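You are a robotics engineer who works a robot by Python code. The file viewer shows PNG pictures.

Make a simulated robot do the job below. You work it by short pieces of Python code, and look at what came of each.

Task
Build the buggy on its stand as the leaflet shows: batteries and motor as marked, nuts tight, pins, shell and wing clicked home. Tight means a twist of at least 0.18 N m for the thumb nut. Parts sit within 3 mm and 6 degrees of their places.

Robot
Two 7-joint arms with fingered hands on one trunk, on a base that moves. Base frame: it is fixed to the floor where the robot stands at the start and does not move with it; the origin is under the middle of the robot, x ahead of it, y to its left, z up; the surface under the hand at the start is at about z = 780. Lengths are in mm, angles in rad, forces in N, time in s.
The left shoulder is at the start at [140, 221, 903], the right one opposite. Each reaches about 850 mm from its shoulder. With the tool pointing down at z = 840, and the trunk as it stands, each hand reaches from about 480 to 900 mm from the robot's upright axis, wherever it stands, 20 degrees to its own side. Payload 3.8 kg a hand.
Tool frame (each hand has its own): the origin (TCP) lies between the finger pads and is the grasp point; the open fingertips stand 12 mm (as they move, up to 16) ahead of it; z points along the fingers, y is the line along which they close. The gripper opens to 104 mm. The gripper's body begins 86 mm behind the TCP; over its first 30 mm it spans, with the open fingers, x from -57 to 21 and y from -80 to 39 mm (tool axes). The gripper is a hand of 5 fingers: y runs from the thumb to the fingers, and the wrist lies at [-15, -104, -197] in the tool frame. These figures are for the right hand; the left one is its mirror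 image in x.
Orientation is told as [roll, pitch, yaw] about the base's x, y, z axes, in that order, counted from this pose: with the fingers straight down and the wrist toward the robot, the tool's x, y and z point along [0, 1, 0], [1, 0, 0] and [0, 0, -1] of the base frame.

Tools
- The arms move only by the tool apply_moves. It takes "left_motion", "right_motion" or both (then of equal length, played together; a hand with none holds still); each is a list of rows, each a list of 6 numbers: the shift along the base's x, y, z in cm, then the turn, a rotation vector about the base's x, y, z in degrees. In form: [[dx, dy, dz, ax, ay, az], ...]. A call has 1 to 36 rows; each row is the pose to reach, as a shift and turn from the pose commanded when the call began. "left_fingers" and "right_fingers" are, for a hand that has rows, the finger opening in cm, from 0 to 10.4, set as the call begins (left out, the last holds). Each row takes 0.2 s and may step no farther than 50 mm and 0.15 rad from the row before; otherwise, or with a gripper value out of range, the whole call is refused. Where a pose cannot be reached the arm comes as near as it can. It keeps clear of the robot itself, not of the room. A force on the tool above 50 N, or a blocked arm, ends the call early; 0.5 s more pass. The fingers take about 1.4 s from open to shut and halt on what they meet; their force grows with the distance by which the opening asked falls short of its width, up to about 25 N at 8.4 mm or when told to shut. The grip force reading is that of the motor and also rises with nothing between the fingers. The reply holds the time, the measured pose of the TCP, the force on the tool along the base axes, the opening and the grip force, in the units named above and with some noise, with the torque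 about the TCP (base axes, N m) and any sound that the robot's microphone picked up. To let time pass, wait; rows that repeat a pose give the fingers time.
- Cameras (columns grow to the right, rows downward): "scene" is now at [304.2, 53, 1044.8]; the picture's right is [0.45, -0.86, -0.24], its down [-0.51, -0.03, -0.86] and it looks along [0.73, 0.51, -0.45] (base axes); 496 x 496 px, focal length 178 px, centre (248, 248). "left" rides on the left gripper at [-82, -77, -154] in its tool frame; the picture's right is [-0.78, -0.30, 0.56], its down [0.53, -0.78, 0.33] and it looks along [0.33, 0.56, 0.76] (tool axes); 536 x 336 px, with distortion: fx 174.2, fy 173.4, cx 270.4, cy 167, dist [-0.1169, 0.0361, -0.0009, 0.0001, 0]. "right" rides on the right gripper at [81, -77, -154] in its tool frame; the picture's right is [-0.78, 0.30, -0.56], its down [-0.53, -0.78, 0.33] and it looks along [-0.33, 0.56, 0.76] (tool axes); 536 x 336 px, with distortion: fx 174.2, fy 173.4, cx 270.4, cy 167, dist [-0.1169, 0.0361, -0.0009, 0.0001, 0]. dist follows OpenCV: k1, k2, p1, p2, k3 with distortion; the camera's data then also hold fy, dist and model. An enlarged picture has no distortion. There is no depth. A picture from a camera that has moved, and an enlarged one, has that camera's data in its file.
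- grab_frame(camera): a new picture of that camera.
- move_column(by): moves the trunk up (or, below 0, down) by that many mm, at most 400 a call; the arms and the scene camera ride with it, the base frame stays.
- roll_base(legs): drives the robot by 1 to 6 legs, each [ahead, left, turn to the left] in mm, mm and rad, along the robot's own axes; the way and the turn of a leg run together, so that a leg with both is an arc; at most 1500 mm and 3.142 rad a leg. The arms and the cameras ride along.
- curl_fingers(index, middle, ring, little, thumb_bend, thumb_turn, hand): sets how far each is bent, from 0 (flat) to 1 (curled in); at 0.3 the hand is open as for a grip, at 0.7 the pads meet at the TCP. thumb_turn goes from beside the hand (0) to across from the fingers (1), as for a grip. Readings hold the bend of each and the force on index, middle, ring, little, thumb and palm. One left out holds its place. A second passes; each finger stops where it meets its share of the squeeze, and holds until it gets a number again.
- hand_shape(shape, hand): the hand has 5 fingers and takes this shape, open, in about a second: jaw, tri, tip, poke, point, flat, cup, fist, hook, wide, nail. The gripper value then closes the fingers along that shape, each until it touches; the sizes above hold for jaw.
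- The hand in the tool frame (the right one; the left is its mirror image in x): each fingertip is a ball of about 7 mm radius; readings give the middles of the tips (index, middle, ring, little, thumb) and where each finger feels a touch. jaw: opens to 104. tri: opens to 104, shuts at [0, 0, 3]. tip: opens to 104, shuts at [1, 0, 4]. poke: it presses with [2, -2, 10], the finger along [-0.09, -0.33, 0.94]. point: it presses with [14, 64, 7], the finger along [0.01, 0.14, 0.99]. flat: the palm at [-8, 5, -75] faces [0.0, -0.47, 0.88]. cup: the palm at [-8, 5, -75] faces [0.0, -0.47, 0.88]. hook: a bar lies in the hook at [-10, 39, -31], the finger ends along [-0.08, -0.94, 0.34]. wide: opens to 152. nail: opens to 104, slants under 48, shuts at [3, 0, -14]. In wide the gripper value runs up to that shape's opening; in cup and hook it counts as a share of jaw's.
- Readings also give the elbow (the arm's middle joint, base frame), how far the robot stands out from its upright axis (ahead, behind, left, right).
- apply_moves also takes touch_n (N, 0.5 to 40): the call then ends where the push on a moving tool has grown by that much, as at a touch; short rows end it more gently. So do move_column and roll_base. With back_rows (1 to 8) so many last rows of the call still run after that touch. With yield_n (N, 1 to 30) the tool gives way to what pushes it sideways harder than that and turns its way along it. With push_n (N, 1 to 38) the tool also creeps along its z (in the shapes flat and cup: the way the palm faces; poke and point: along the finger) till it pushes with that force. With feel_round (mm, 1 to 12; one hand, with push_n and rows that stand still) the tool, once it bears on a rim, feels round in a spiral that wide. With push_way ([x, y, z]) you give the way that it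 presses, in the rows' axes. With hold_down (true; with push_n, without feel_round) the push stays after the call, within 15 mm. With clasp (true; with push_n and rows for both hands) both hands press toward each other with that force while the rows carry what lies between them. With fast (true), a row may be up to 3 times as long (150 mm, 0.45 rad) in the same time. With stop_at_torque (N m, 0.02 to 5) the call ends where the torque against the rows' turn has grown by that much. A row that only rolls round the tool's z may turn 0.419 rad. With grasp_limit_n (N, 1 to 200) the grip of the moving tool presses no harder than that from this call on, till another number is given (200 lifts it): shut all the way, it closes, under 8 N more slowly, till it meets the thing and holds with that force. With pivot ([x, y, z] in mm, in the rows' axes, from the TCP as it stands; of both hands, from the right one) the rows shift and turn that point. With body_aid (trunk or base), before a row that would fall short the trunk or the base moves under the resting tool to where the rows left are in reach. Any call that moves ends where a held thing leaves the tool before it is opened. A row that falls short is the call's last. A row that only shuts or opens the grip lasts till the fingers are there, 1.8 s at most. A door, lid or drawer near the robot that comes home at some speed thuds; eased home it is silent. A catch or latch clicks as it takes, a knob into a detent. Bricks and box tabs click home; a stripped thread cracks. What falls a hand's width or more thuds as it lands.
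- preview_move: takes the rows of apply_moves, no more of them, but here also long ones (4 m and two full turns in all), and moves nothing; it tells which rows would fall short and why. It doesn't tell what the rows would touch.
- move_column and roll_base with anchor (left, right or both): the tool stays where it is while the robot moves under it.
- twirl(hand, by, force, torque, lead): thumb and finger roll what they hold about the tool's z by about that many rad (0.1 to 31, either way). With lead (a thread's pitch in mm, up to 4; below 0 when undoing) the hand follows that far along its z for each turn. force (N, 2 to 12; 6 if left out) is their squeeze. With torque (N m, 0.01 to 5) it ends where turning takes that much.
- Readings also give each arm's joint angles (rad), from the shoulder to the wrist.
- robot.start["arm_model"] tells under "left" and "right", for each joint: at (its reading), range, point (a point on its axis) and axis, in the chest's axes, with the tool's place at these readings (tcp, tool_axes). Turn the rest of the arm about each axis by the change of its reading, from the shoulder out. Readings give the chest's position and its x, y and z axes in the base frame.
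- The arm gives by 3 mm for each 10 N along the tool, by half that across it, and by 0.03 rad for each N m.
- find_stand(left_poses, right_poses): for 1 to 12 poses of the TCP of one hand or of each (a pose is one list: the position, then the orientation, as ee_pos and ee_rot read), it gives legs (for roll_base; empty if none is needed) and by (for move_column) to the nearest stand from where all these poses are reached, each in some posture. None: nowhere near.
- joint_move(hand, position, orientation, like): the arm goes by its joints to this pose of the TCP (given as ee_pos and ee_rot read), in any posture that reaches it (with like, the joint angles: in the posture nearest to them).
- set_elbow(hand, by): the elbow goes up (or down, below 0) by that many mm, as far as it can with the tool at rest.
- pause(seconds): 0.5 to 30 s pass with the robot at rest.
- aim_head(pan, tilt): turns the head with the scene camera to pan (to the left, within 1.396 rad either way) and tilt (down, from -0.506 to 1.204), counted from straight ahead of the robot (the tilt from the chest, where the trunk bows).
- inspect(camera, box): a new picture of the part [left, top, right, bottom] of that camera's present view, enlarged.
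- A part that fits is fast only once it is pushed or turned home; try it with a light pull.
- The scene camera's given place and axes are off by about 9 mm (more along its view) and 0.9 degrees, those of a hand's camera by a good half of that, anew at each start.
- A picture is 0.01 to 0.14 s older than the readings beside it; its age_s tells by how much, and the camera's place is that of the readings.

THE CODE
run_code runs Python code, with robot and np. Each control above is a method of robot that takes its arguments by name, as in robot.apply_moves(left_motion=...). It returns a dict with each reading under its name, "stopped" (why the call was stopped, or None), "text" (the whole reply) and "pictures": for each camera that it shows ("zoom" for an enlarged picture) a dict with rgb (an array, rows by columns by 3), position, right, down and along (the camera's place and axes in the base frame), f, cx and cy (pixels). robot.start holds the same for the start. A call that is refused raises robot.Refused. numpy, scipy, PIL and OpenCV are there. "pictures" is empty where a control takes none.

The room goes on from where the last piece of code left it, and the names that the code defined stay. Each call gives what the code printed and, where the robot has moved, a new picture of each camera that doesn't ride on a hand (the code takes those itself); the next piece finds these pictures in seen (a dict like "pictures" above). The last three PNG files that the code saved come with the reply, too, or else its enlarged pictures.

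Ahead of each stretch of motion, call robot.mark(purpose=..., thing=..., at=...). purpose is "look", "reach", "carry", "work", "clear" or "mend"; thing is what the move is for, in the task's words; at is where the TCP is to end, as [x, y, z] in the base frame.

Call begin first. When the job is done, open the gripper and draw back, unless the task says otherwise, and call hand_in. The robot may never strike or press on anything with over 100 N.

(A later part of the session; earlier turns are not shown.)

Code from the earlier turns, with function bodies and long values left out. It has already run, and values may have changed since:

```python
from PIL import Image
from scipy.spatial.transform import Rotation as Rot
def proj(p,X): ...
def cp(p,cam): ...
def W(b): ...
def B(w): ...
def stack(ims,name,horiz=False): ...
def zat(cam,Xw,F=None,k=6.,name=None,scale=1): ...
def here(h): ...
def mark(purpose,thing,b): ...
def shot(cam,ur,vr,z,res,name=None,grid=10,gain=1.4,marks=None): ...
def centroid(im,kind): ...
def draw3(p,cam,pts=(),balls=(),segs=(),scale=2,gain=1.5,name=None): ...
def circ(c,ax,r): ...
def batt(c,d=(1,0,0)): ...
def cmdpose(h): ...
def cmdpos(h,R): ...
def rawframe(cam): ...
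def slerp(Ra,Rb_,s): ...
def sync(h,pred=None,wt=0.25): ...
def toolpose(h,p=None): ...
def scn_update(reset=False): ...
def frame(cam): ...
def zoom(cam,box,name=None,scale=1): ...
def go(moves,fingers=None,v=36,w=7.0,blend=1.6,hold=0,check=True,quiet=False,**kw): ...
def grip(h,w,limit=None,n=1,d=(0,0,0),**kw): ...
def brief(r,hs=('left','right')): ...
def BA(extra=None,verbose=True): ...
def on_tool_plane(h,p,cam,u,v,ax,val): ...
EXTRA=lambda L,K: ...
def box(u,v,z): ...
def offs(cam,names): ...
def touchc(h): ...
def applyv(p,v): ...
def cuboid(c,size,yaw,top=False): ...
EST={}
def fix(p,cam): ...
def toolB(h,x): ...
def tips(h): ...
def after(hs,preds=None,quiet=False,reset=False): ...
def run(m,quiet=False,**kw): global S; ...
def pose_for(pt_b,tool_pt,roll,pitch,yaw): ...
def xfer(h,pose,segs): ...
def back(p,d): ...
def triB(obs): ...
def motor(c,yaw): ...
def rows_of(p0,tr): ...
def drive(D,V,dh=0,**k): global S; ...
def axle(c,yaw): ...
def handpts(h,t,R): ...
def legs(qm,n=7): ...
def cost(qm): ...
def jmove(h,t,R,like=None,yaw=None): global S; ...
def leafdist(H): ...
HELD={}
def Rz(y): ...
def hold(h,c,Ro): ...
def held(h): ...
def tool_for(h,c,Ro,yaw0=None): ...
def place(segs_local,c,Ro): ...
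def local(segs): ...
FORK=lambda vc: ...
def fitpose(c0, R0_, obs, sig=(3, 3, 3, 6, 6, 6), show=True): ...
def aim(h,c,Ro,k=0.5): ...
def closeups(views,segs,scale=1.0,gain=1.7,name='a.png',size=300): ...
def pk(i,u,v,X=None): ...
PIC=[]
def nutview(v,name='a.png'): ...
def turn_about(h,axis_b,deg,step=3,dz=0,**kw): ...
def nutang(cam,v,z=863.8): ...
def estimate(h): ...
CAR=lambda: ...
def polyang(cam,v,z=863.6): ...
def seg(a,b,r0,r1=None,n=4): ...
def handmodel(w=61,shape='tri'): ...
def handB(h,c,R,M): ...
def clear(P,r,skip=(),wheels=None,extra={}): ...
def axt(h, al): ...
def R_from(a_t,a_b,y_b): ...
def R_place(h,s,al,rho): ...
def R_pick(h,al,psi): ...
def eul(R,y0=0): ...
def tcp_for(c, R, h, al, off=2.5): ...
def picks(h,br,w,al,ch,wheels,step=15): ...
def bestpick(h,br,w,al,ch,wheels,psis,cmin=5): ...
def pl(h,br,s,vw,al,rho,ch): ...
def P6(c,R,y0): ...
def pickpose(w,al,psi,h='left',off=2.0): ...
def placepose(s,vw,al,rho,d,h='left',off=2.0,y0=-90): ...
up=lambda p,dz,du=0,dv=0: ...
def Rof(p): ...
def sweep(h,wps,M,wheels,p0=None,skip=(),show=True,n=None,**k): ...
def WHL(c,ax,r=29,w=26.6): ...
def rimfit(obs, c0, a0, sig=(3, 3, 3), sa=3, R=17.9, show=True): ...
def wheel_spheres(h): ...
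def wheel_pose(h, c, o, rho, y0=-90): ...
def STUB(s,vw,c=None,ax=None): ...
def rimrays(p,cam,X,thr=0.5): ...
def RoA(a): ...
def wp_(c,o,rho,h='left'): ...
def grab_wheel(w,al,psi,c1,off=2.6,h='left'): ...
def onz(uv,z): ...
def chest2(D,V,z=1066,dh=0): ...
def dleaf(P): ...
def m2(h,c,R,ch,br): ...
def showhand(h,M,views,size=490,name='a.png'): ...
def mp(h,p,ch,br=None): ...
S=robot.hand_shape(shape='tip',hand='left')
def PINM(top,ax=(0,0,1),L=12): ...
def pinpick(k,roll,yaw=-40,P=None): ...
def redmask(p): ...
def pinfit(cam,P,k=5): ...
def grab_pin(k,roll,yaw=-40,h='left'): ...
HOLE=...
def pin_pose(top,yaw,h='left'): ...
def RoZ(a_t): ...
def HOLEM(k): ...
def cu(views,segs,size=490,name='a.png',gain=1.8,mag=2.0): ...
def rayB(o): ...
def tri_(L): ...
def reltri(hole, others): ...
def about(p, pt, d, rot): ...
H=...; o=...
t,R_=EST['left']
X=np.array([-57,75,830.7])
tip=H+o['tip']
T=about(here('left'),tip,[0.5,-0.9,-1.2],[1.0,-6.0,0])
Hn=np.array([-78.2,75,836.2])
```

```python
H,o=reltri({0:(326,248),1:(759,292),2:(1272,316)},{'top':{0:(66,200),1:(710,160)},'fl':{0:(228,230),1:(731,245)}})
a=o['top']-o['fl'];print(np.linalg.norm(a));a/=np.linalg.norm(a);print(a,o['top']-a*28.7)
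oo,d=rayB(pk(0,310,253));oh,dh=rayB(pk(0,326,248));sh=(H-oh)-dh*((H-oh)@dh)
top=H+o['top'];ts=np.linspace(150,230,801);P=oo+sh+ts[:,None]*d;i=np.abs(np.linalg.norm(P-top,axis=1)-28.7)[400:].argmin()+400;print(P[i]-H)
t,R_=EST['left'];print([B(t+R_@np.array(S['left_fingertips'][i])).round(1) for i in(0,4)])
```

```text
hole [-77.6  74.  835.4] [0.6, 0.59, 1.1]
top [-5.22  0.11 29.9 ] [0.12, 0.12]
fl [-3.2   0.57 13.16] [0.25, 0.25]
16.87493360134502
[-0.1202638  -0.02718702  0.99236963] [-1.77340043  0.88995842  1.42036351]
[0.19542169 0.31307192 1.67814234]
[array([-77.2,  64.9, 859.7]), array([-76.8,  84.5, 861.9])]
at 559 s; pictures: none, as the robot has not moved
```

```python
top=H+o['top'];tipp=H+np.array([0.0,0.35,1.65]);ax=(top-tipp)/np.linalg.norm(top-tipp);print(ax)
hold('left',top,RoA(ax));print(HELD['left'][0].round(1),HELD['left'][1][:,2].round(3))
def pin_tip_pose(tipB,tilt_u=0,yaw=-90,h='left'):
    c,Ro=HELD[h];R=Rot.from_euler('y',tilt_u,degrees=True).as_matrix()@Rz(yaw)@RoZ(Ro[:,2]);return P6(np.array(tipB,float)-R@(c-Ro[:,2]*28.7),R,yaw)
hov=pin_tip_pose(HOLE['FL']+[2.5,0,8],3);print(hov.round(1));p0=here('left')
mark('carry','pin',pin_tip_pose(HOLE['FL']-[0,0,10],0))
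go({'left':[up(p0,12,-3),np.r_[-75,73,908,12,0,-90],up(hov,40),hov]},v=26)
print(S['left_fingertips'])
c,Ro=held('left');X=HOLE['FL']+[1,0,13]
cu([('left',X,6),('scene',X+[0,0,15],12),('right',X,5)],PINM(c,Ro[:,2],10.7)+HOLEM('FL'),mag=2)
```

```text
[-0.18185527 -0.00836396  0.98328974]
[-4.6 -1.9 -2.3] [ 0.089 -0.012 -0.996]
[ 79.   73.4 870.8   2.1   0.7 -90. ]
t 561.2 stopped=stopped in row 11 (left hand): the held thing left the tool; the commanded pose is now the measured one
 left B[67.4, 72.3, 906.4] F[-0.2, -0.4, 0.6] T[0.02, -0.01, -0.02] w0.1 g8.4 ff[0.1, 0.0, 0.0, 0.1, 0.0] q[1.2, 0.4, -0.7, 1.2, 1.4, -1.5, -1.1]
 stopped in row 11 (left hand): the held thing left the tool; the commanded pose is now the measured one
  cmd left [67.8, 73.2, 906.1, 2.1, 0.6, -90.1] est-cmd [-0.4, -0.5, 0.6] tips [-1.0, 5.2, 5.7] [0.5, -6.9, 3.0]
[[-1.0, 5.2, 5.7], [9.1, -3.3, -47.0], [24.2, -7.3, -55.4], [36.3, -8.7, -62.5], [0.5, -6.9, 3.0]]
at 561 s; pictures: scene, a.png
```

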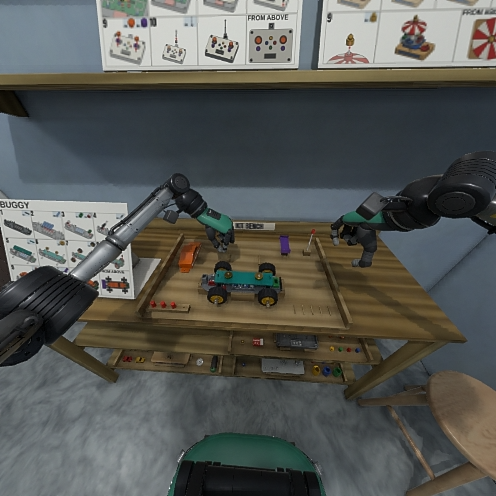

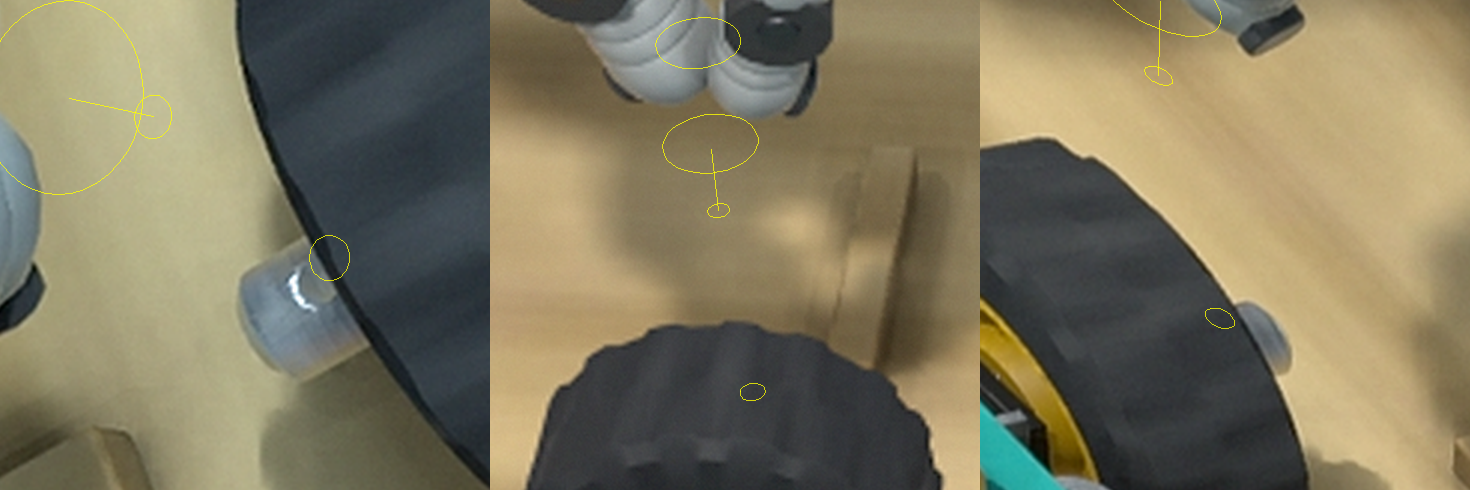

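```python
print(S['text'][-400:])
shot('scene',[-140,200],[-200,300],805,2.4,'a.png',grid=20)
Image.fromarray(frame('left')['rgb']).resize((1072,672),Image.LANCZOS).save('b.png')
Image.fromarray(frame('right')['rgb']).resize((1072,672),Image.LANCZOS).save('c.png')
```

```text
2.443]
trunk travel left (down, up): [-220.0, 236.0]
robot x, y, heading: [31.1, 146.5, 0.185]
stands out: [653.0, 360.0, 402.0, 555.0]
chest position: [46.6, 151.3, 1146.0]
chest axes: [[0.9721, 0.1837, -0.146], [-0.1857, 0.9826, -0.0002], [0.1435, 0.0273, 0.9893]]
head pan, tilt: [0.052, 0.55]
stopped in row 11 (left hand): the held thing left the tool; the commanded pose is now the measured one
at 561 s; pictures: a.png, b.png, c.png
```

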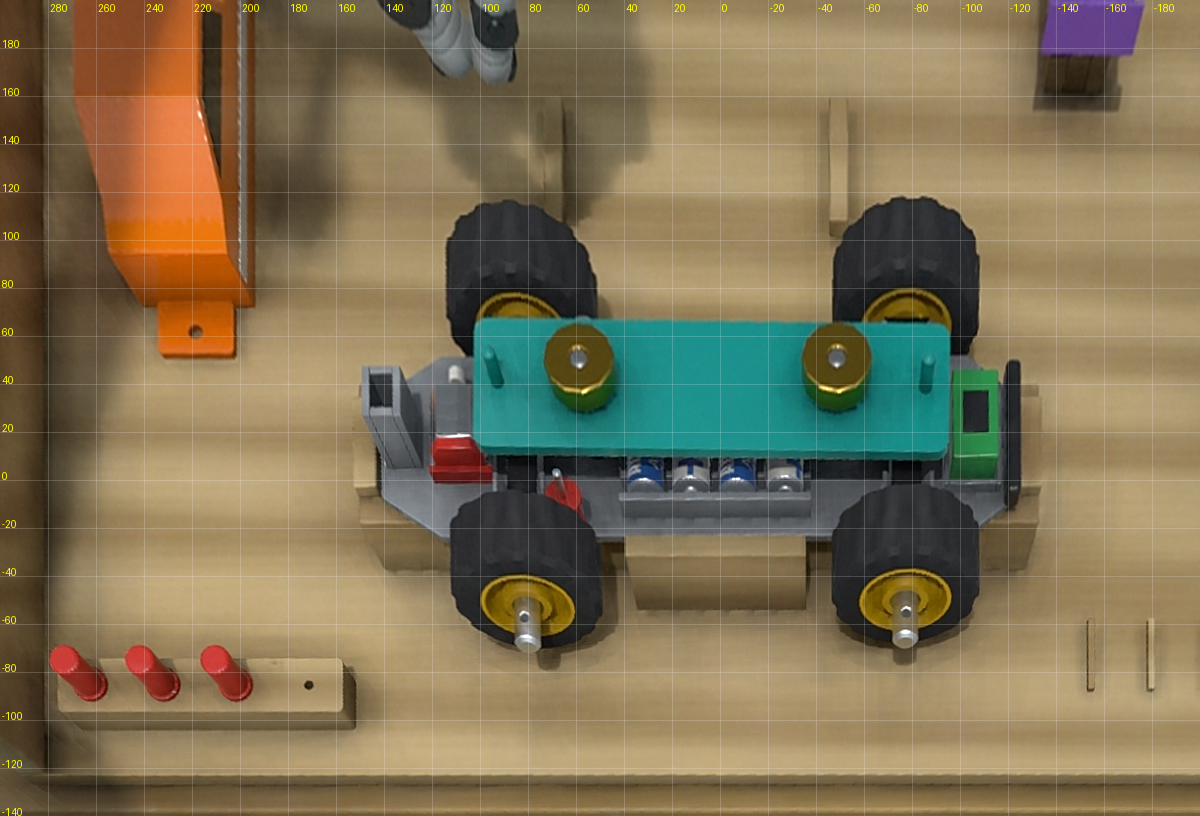

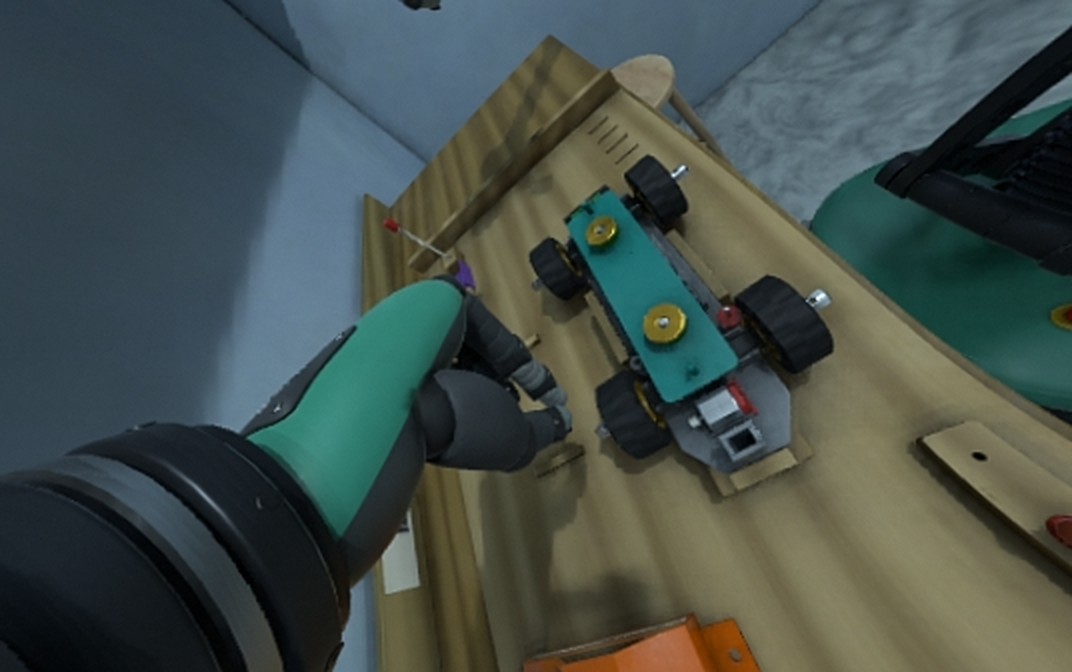

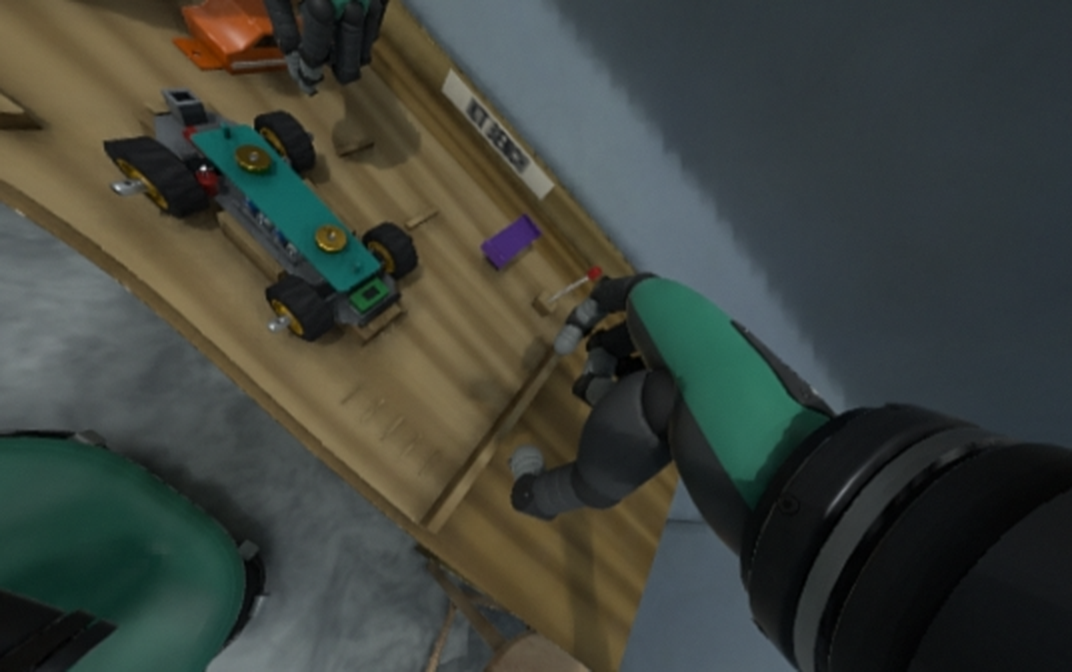

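```python
X=np.array([-32,57,840.]);cu([('left',X,6),('scene',X,12),('right',X,6)],[],mag=1.5)
a=shot('left',[-75,0],[20,110],843,8,None,grid=5,gain=2.3);b=shot('scene',[-75,0],[20,110],843,8,None,grid=5,gain=1.7);stack([a,b],'b.png',True)
```

```text
at 561 s; pictures: a.png, b.png
```

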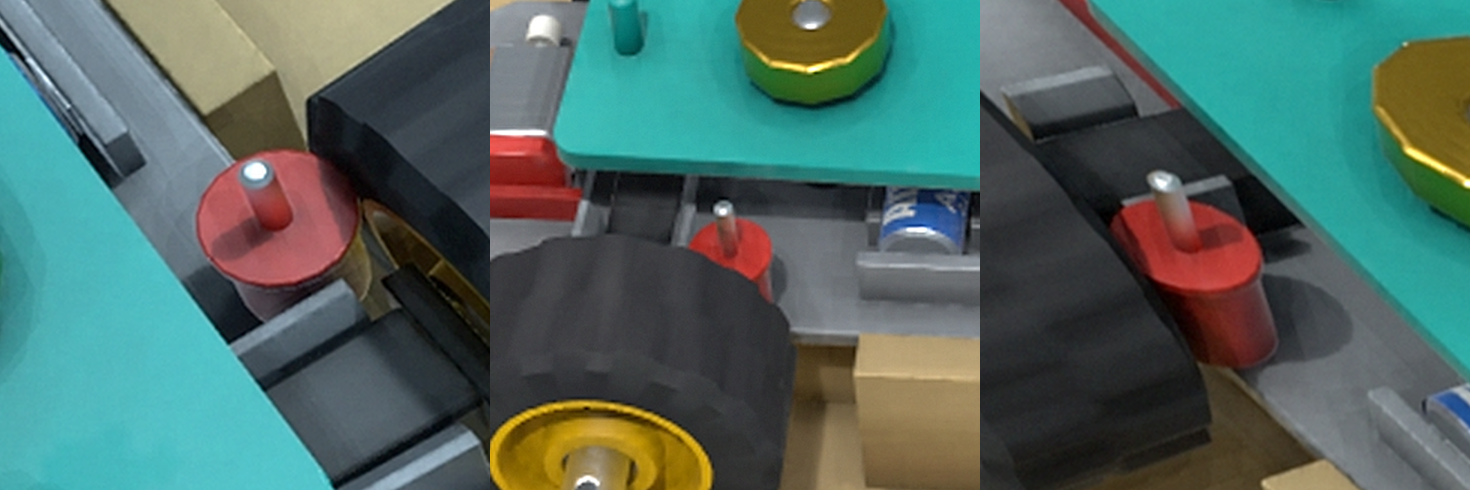

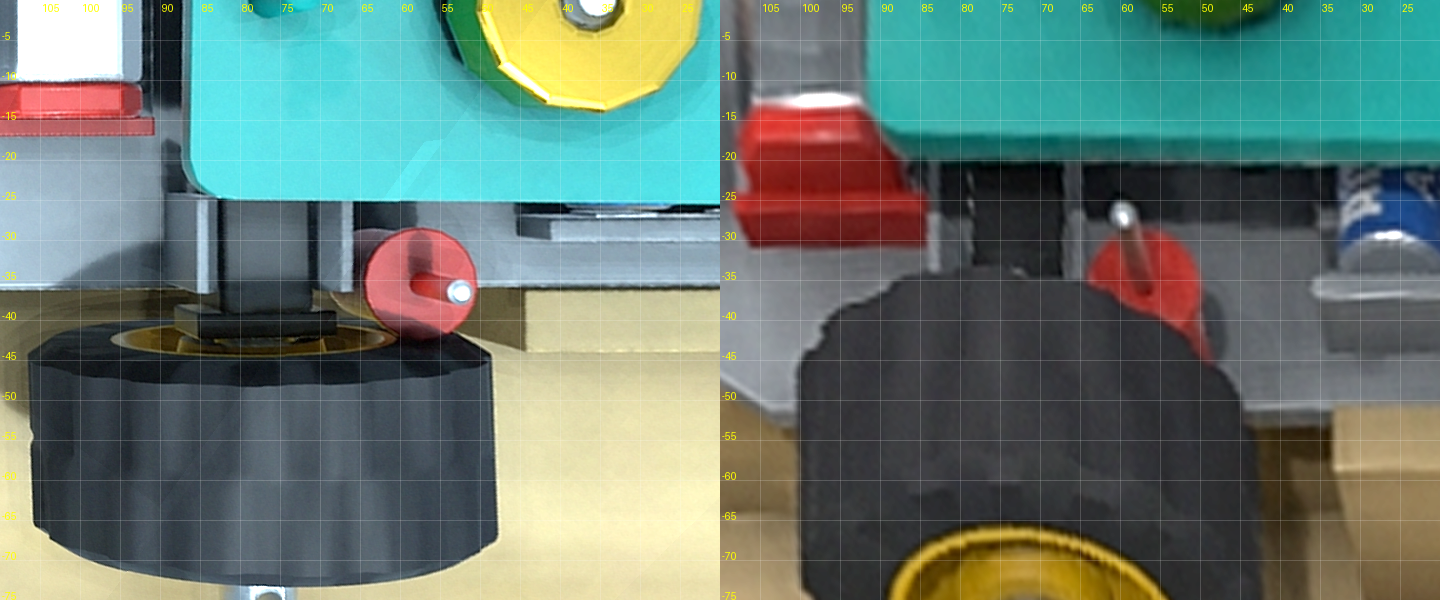

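```python
for n,ob in {'tip':{0:(255,172),1:(723,208),2:(1162,181)},'base':{0:(276,216),1:(731,249),2:(1188,243)}}.items():
    print(n,*tri_([rayB(pk(i,*uv)) for i,uv in ob.items()]))
ch=(np.array(S['chest position']),np.array(S['chest axes']).T);print(ch[1].round(2))
for y in(-90,-78,90): print('retrieve',y,mp('left',[-35,58,855,0,0,y],ch))
for u,z in[(120,940),(80,950),(40,960)]:
  for yaw in(-25,0,25):
    print(u,z,yaw,'L pitch',mp('left',[u,0,z,0,-89,-90+yaw],ch),'L roll',mp('left',[u,0,z,-90,0,yaw],ch),'R roll',mp('right',[u,-25,z,90,0,yaw],ch),[mp('right',[u,-25,z,90,p_,yaw],ch) for p_ in(-30,30)])
print('NR',[mp('right',[-76,-75,853,r,0,-90],ch) for r in(0,8)],'FR',mp('right',[73,-75,853,0,0,-90],ch))
```

```text
tip [-35.85447015  56.97685157 853.95708328] [0.22, 0.45, 0.6]
base [-35.59097444  56.92798085 842.71228038] [0.18, 0.55, 0.54]
[[ 0.97 -0.19  0.14]
 [ 0.18  0.98  0.03]
 [-0.15 -0.    0.99]]
retrieve -90 0.86/130
retrieve -78 0.76/140
retrieve 90 0.23/55
120 940 -25 L pitch -1.00/0 L roll -1.00/0 R roll 0.58/100 ['0.96/130', '0.20/75']
120 940 0 L pitch -1.00/0 L roll 0.78/155 R roll 0.86/120 ['0.84/180', '0.95/155']
120 940 25 L pitch 0.53/245 L roll 0.82/100 R roll -1.00/0 ['-1.00/0', '0.35/170']
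80 950 -25 L pitch -1.00/0 L roll 0.72/195 R roll 0.50/95 ['0.94/105', '0.11/30']
80 950 0 L pitch -1.00/0 L roll 0.88/120 R roll 1.00/135 ['1.00/170', '0.96/155']
80 950 25 L pitch 0.45/150 L roll 0.72/90 R roll 0.48/90 ['0.35/250', '0.57/150']
40 960 -25 L pitch -1.00/0 L roll 0.78/145 R roll 0.46/95 ['0.76/100', '0.04/0']
40 960 0 L pitch 0.40/155 L roll 0.82/100 R roll 0.83/105 ['1.04/115', '0.76/120']
40 960 25 L pitch 0.37/105 L roll 0.55/80 R roll 0.55/95 ['0.87/190', '0.70/140']
NR ['0.35/60', '0.37/65'] FR 0.20/85
at 561 s; pictures: none, as the robot has not moved
```

```python
SH=np.array([-35.8,57.0,852.0])
g=pose_for(SH+[0.7,0,0],[-0.5,-0.7,3.9],0,-6,-100);print(g.round(1))
mark('mend','pin',g)
go({'left':[up(g,40,5),up(g,12)]},fingers={'left':9},v=26,hold=1,grasp_limit_n=12)
print(S['left_fingertips'])
t,R_=EST['left'];tp=[B(t+R_@np.array(S['left_fingertips'][i])) for i in(0,4)];print(np.round(tp,1))
def ballsegs(c,r,cam):
    o=B(cp(frame(cam),cam)['position']);return circ(c,np.array(c)-o,r)
X=SH+[0,0,4];cu([('left',X,6),('scene',X,12),('right',X,6)],[circ(SH+[0,0,2],[0,0,1],1.5)],mag=1.5)
```

```text
[ -34.7   56.6  856.     0.    -6.  -100. ]
t 563.0 stopped=None
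 left B[-34.8, 56.0, 870.0] F[0.6, 0.2, 0.0] T[-0.02, 0.0, -0.02] w10.1 g0.0 ff[0.0, 0.1, 0.0, 0.0, 0.1] q[0.9, 0.6, -0.7, 1.6, 1.6, -1.5, -1.1]
  cmd left [-34.7, 56.5, 867.9, 0.0, -6.0, -100.0] est-cmd [-0.3, -0.2, 0.5] tips [-1.4, 11.2, 4.0] [-0.6, -12.9, 3.0]
[[-1.4, 11.2, 4.0], [9.1, -3.3, -47.0], [25.3, -6.5, -55.9], [36.3, -8.7, -62.5], [-0.6, -12.9, 3.0]]
[[-38.3  45.2 865.6]
 [-33.4  68.8 864. ]]
at 563 s; pictures: scene, a.png
```

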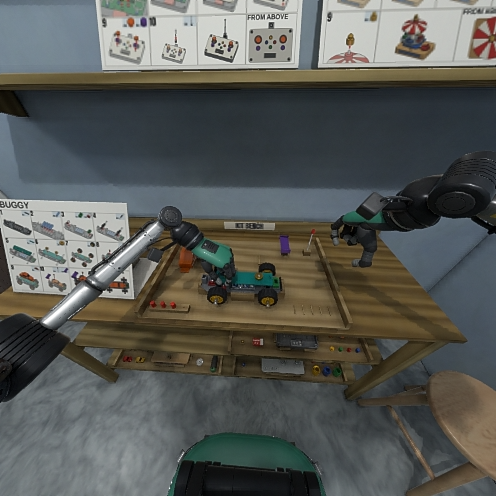

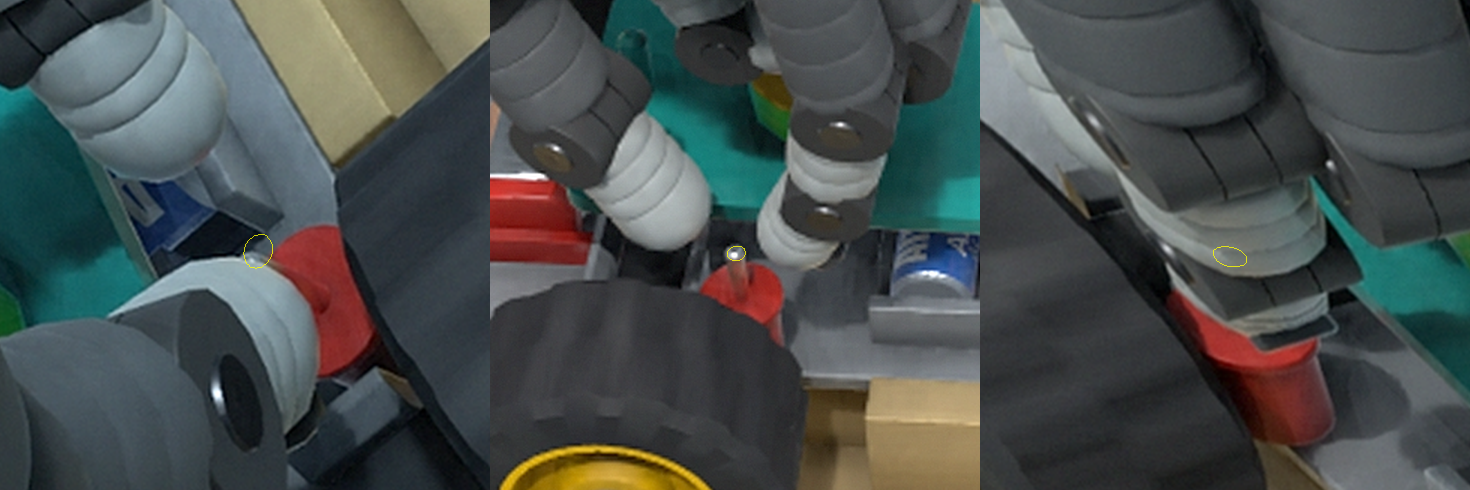

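```python
go({'left':[up(here('left'),-12.8,0.3,0.2)]},v=3,touch_n=3.5,blend=0.8)
t,R_=EST['left'];tp=[B(t+R_@np.array(S['left_fingertips'][i])) for i in(0,4)];print(np.round(tp,1))
cu([('left',X,6),('scene',X,12),('right',X,6)],[circ(SH+[0,0,2],[0,0,1],1.5)],mag=1.5)
```

```text
t 564.5 stopped=None
 left B[-34.0, 57.2, 854.9] F[-0.4, -0.1, 0.9] T[-0.02, 0.01, 0.01] w10.1 g0.1 ff[0.0, 0.0, 0.0, 0.1, 0.1] q[0.9, 0.6, -0.7, 1.5, 1.6, -1.5, -1.1]
  cmd left [-34.4, 56.7, 855.1, 0.0, -6.1, -99.9] est-cmd [0.4, 0.2, 0.1] tips [-1.4, 11.2, 4.0] [-0.6, -12.9, 3.0]
[[-37.3  45.8 852.5]
 [-32.4  69.3 850.9]]
at 564 s; pictures: scene, a.png
```

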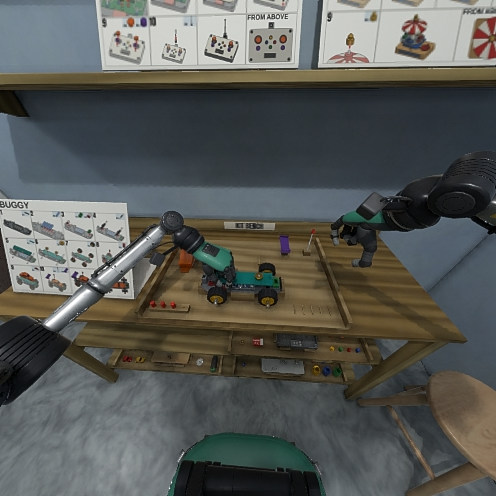

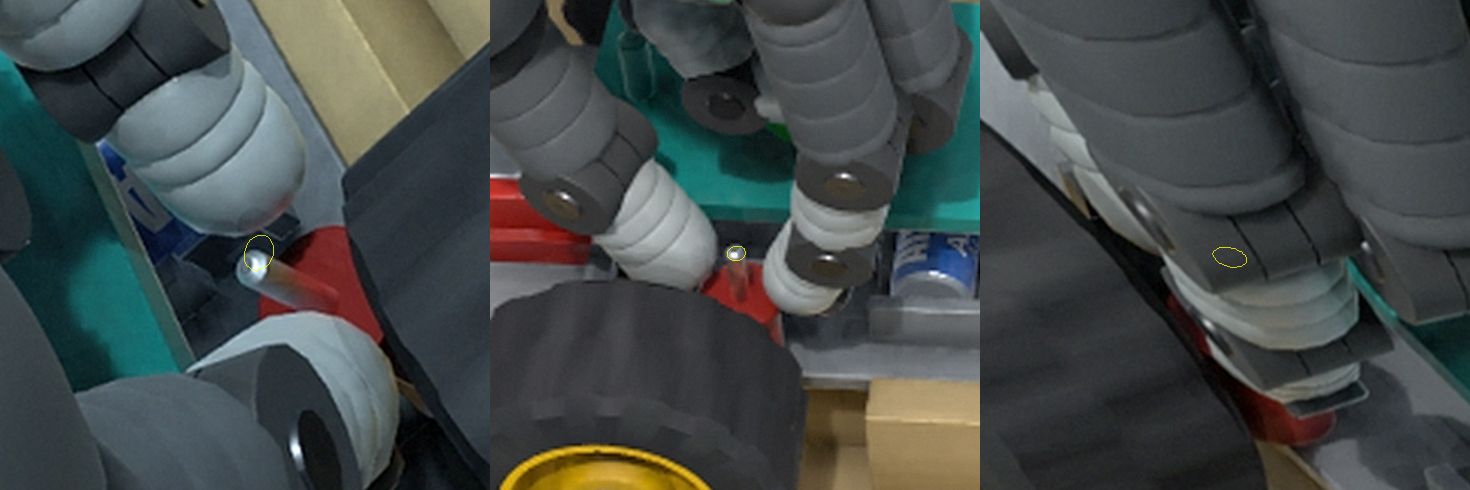

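```python
grip('left',0,limit=8,n=3,d=(-0.6,0.3,0))
print(S['left_fingertips'])
cu([('left',X,6),('scene',X,12)],[],mag=1.5,name='b.png')
```

```text
t 565.8 stopped=None
 left B[-33.7, 57.1, 854.5] F[-0.5, -0.1, 1.0] T[-0.02, 0.04, 0.0] w0.4 g3.7 ff[0.0, 0.1, 0.0, 0.1, 0.1] q[0.9, 0.6, -0.7, 1.5, 1.6, -1.5, -1.1]
 left_mean force: [-0.03, -0.02, -0.02] | right_mean force: [0.04, -0.14, -0.27]
  cmd left [-34.8, 57.4, 856.4, 0.1, -6.1, -99.9] est-cmd [0.8, -0.2, -0.8] tips [-1.7, 3.4, 3.2] [0.1, -5.6, 1.4]
[[-1.7, 3.4, 3.2], [7.5, -2.7, -51.7], [24.8, -6.8, -60.1], [36.2, -8.0, -65.5], [0.1, -5.6, 1.4]]
at 566 s; pictures: scene, b.png
```

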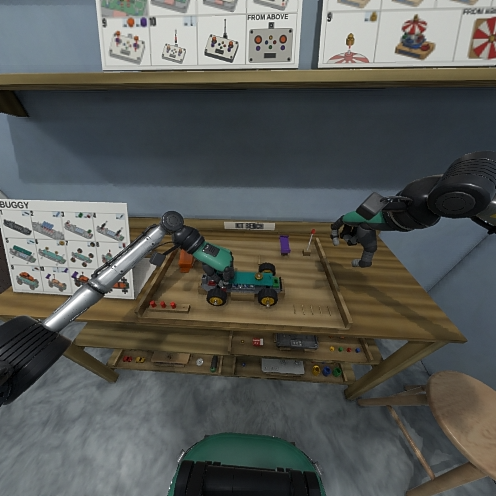

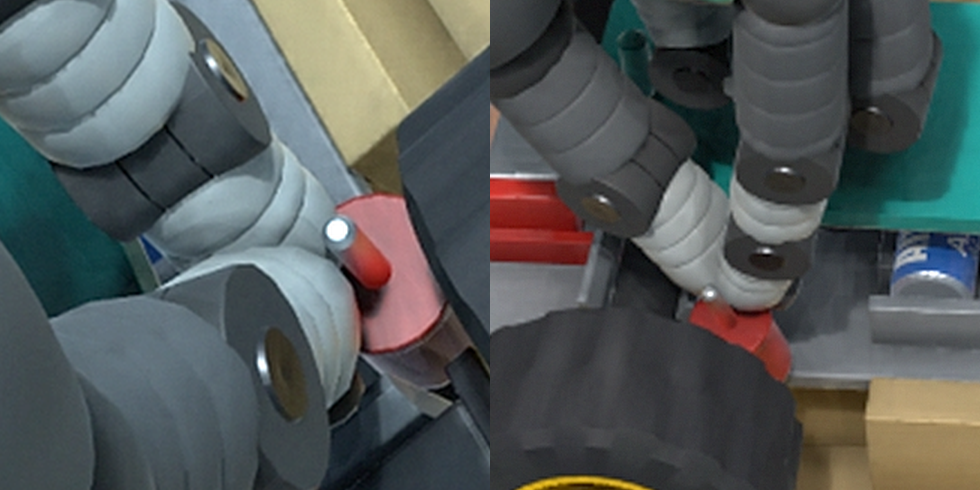

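```python
X=np.array([-42,58,843.]);cu([('left',X,6),('scene',X,12),('right',X,6)],[],mag=1.5)
a=shot('left',[-90,-15],[20,110],836.3,8,None,grid=5,gain=2.3);b=shot('scene',[-95,-20],[20,110],836.3,8,None,grid=5,gain=1.7);stack([a,b],'b.png',True)
```

```text
at 566 s; pictures: a.png, b.png
```

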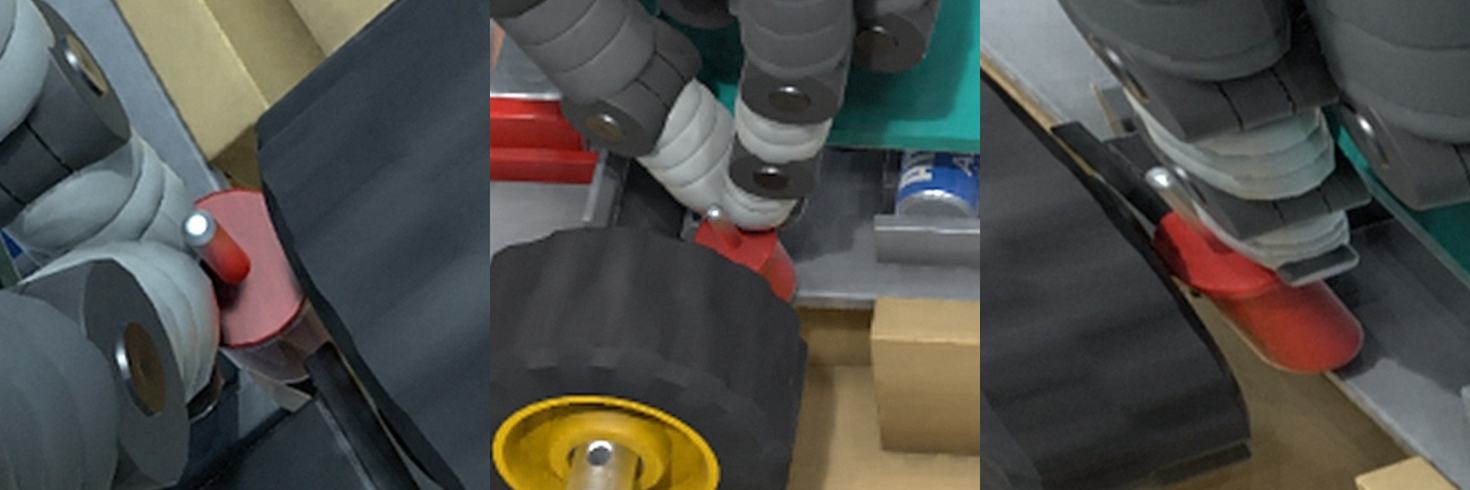

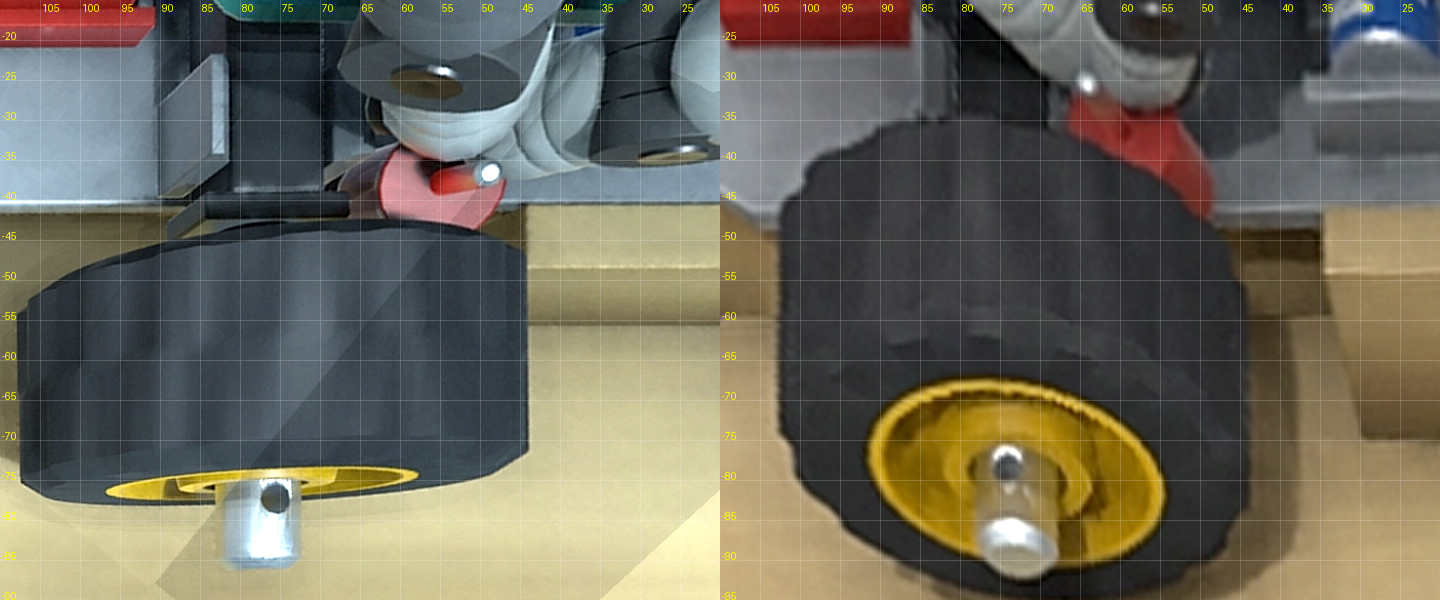

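```python
for n,ob in {'tip':{0:(198,226),1:(714,214),2:(1160,179)},'base':{0:(235,267),1:(730,243)}}.items():
    print(n,*tri_([rayB(pk(i,*uv)) for i,uv in ob.items()]))
p0=here('left');mark('mend','wheel',[-77,75,856])
go({'left':[up(p0,6,1.0),up(p0,24,1),np.r_[-80,72,880,4,0,-92],np.r_[-87,75,868,6,0,-90],np.r_[-87,75,856,6,0,-90]]},fingers={'left':8},v=12,blend=1.2)
X=np.array([-42,58,843.]);cu([('left',[-65,70,845],3),('scene',X+[-15,8,0],8),('right',X,6)],[],mag=1.5)
```

```text
tip [-43.80045832  60.30537983 853.42473508] [1.04, 0.13, 1.01]
base [-40.50037242  58.93114598 842.38395902] [0.54, 0.54]
t 568.5 stopped=None
 left B[-87.7, 74.1, 853.7] F[-0.3, 0.5, -0.7] T[0.01, 0.02, 0.0] w7.5 g0.0 ff[0.0, 0.0, 0.0, 0.0, 0.0] q[0.7, 0.8, -0.7, 2.0, 1.4, -1.3, -0.8]
  cmd left [-86.8, 74.7, 854.5, 6.0, -0.0, -90.0] est-cmd [-0.1, -0.4, -0.2] tips [-1.6, 11.2, 3.4] [-1.0, -12.2, 2.6]
at 568 s; pictures: scene, a.png
```

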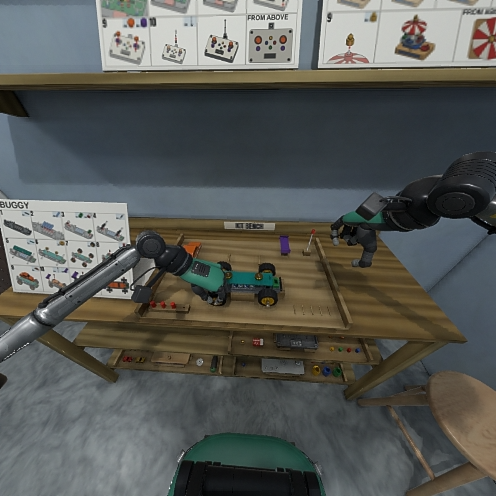

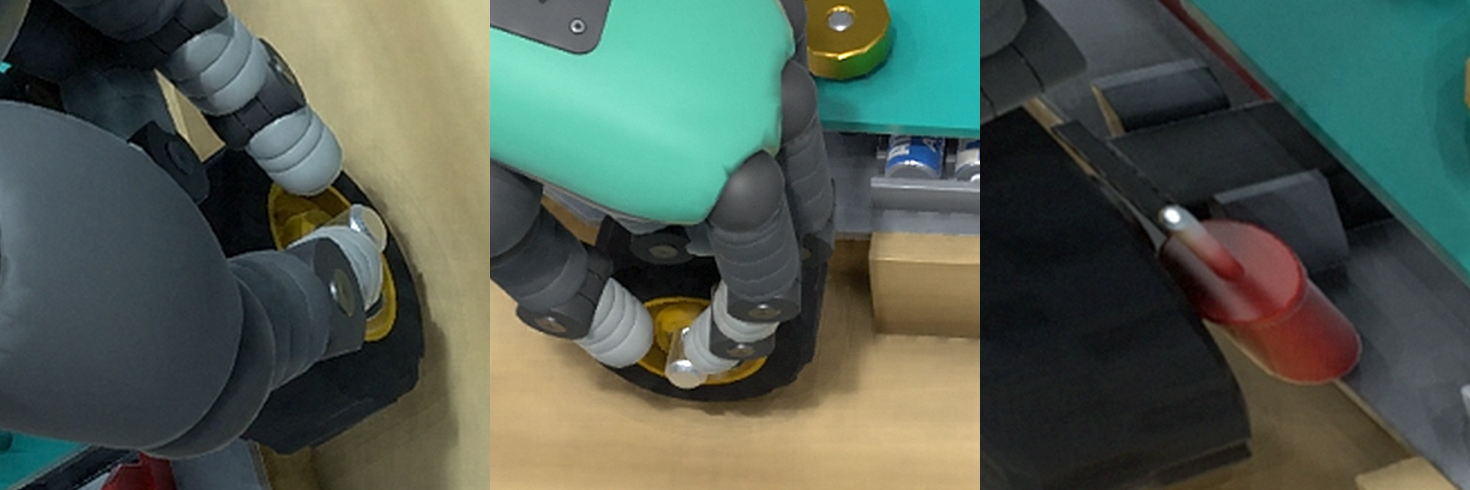

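```python
p0=here('left')
go({'left':[up(p0,-3,3),up(p0,-3,10)]},v=2.5,touch_n=3.5,blend=0.6)
cu([('left',[-65,70,845],3),('scene',X+[-15,8,0],8),('right',X,6)],[circ(SH+[0,0,2],[0,0,1],1.5)]+WHL([-55,75,830.7],[-1,0,0]),mag=1.5)
```

```text
t 570.0 stopped=None
 left B[-77.5, 74.1, 852.2] F[-0.1, 1.5, 0.9] T[-0.03, 0.03, 0.02] w7.5 g0.1 ff[0.1, 0.0, 0.0, 0.0, 0.2] q[0.7, 0.8, -0.7, 1.9, 1.4, -1.3, -0.8]
  cmd left [-76.8, 74.7, 851.5, 5.9, -0.1, -90.1] est-cmd [-0.1, -0.0, 0.4] tips [-1.6, 11.2, 3.4] [-1.0, -12.2, 2.6]
at 570 s; pictures: scene, a.png
```

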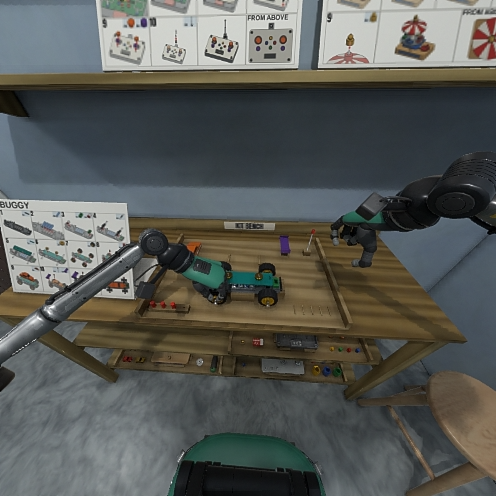

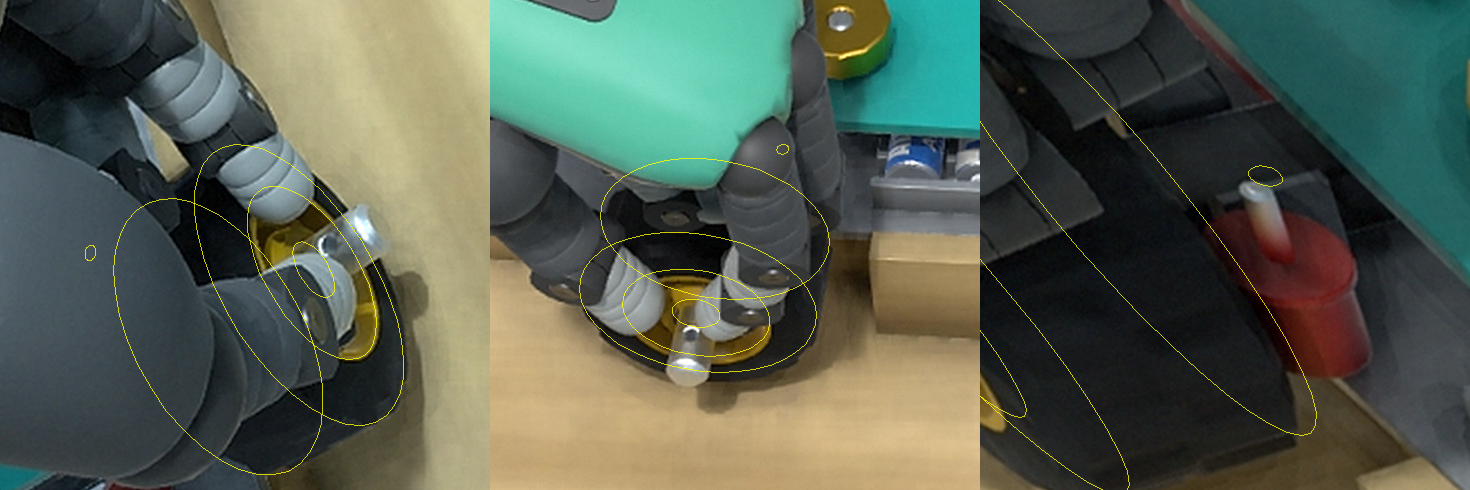

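```python
p0=here('left')
go({'left':[up(p0,0,1.7)]},v=1.5,touch_n=3.5,blend=0.5,quiet=True)
p0=here('left');g=pose_for(SH+[0.5,0.5,0],[-0.8,-0.7,3.4],0,-4,-98)
mark('mend','pin',g)
go({'left':[up(p0,3,-4),up(p0,27,-4),up(g,24),up(g,11)]},v=14,blend=1.2,hold=1)
t,R_=EST['left'];tp=[B(t+R_@np.array(S['left_fingertips'][i])) for i in(0,4)];print(np.round(tp,1))
X=SH+[0,0,2];cu([('left',X,6),('scene',X,12),('right',X,6)],[circ(SH+[0,0,2],[0,0,1],1.5)],mag=2)
```

```text
t 572.9 stopped=None
 left B[-34.6, 55.3, 866.2] F[0.2, 0.4, -0.7] T[0.03, 0.0, 0.02] w7.5 g0.1 ff[0.0, 0.0, 0.0, 0.1, 0.0] q[0.9, 0.6, -0.7, 1.6, 1.5, -1.5, -1.0]
  cmd left [-34.6, 56.9, 866.5, -0.0, -4.1, -98.0] est-cmd [0.1, -0.7, -0.1] tips [-1.6, 11.2, 3.4] [-1.0, -12.2, 2.6]
[[-37.7  45.1 863.8]
 [-33.9  68.2 862.9]]
at 573 s; pictures: scene, a.png
```

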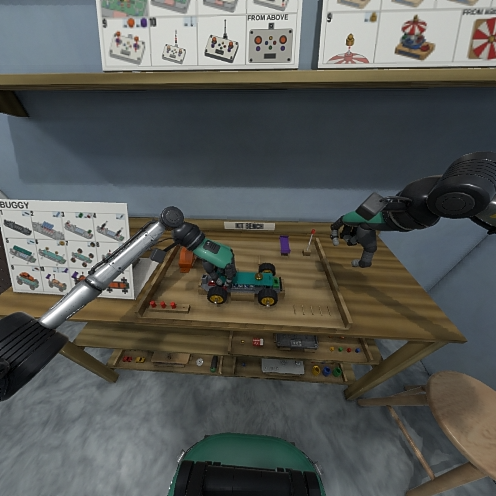

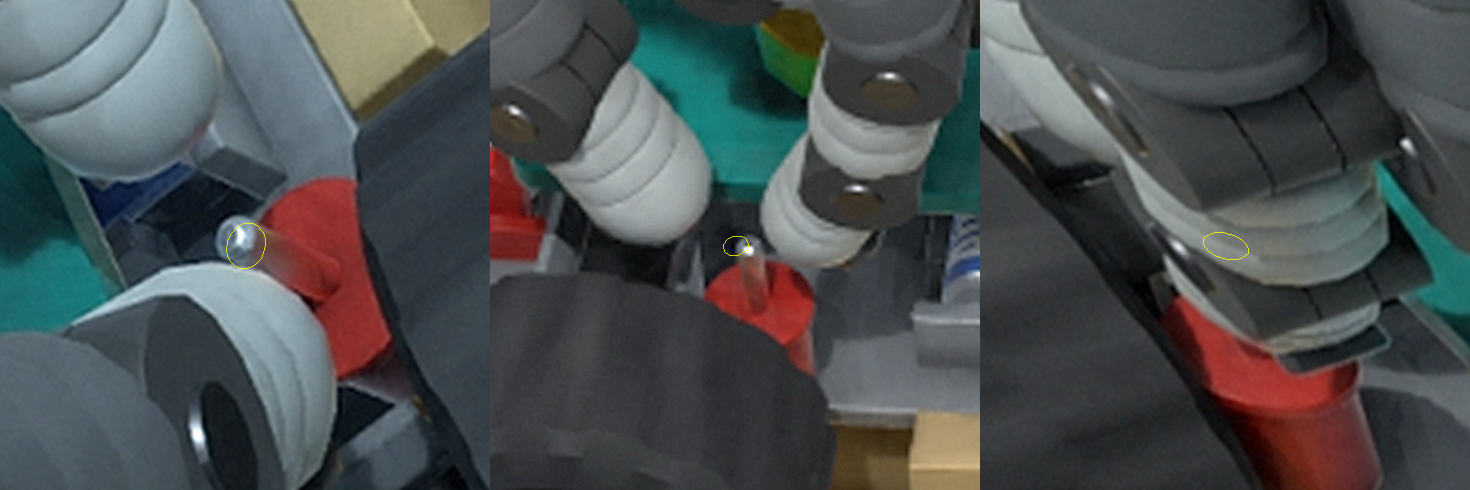

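```python
def cub(views,balls,segs=(),size=490,name='a.png',gain=1.8,mag=2.0):
    ims=[];PIC.clear()
    for cam,X,k in views:
        p=zat(cam,W(X),k=k)
        if p is None: PIC.append(None);continue
        I=draw3(p,cam,segs=segs,balls=[(W(c),r) for c,r in balls],pts=[W(c) for c,r in balls],scale=mag*(1.0 if cam=='scene' else 496/332),gain=gain);sc=I.width/p['rgb'].shape[1]
        uv=proj(cp(p,cam),W(X))[0]*sc;x0=int(np.clip(uv[0]-size/2,0,I.width-size));y0=int(np.clip(uv[1]-size/2,0,I.height-size))
        PIC.append((p,cam,sc,x0-size*len(ims),y0));ims.append(I.crop((x0,y0,x0+size,y0+size)))
    stack(ims,name,True)
X=(tp[0]+tp[1])/2-[0,0,3]
cub([('left',X,6),('scene',X,12)],[(tp[0],7),(tp[1],7.5)],size=660,mag=2.2)
```

```text
at 573 s; pictures: a.png
```

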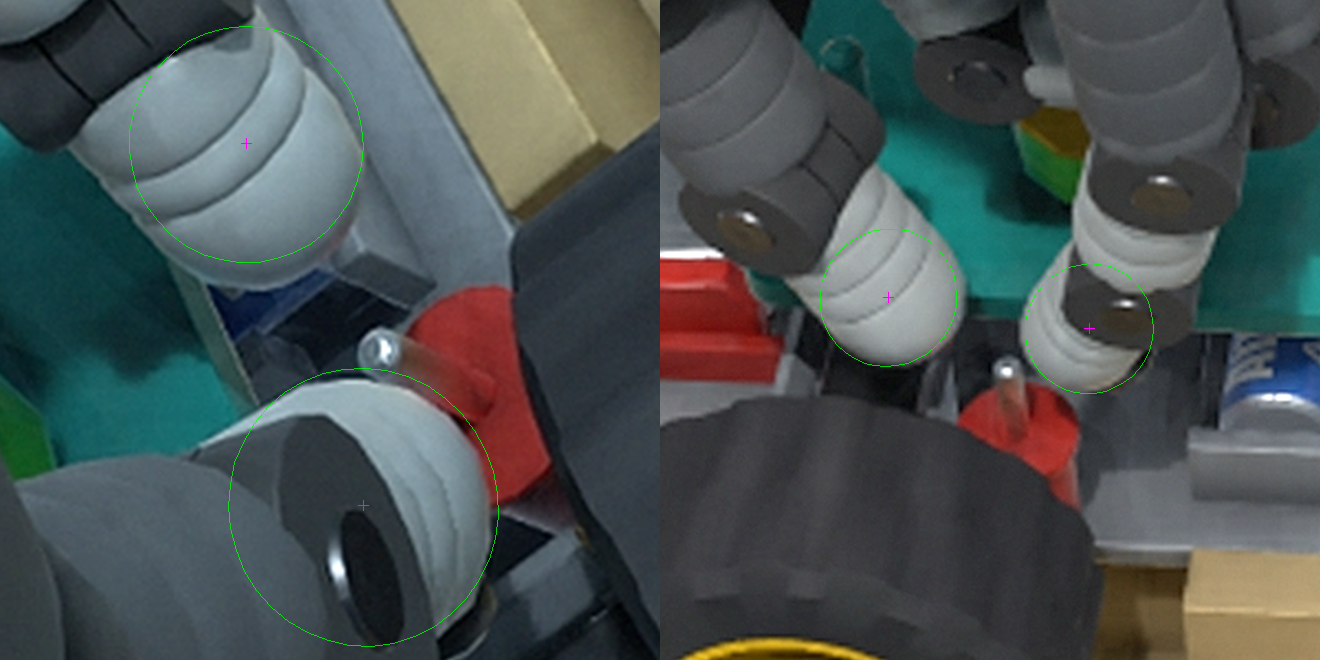

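```python
H,o=reltri({0:(379,350),1:(1007,370)},{'index':{0:(243,170),1:(1084,327)},'thumb':{0:(356,513),1:(893,297)},'base':{0:(473,396),1:(1020,433)}})
t,R_=EST['left']
for n in('index','thumb'): print(n,(R_.T@(W(H+o[n])-t)).round(1))
a,b=o['index'],o['thumb'];s=-a[1]/(b[1]-a[1]);print('line at the shank: u',(a+(b-a)*s).round(2),'mid',((a+b)/2).round(2))
```

```text
hole [-35.3  55.5 853.1] [0.15, 0.15]
index [-1.25 -9.66  9.74] [0.01, 0.01]
thumb [ 2.25 12.37  8.94] [0.08, 0.08]
base [  0.49  -0.28 -11.96] [0.07, 0.07]
index [-0.5 10.2  4.3]
thumb [ -0.1 -12.1   3.5]
line at the shank: u [0.28 0.   9.39] mid [0.5  1.35 9.34]
at 573 s; pictures: none, as the robot has not moved
```

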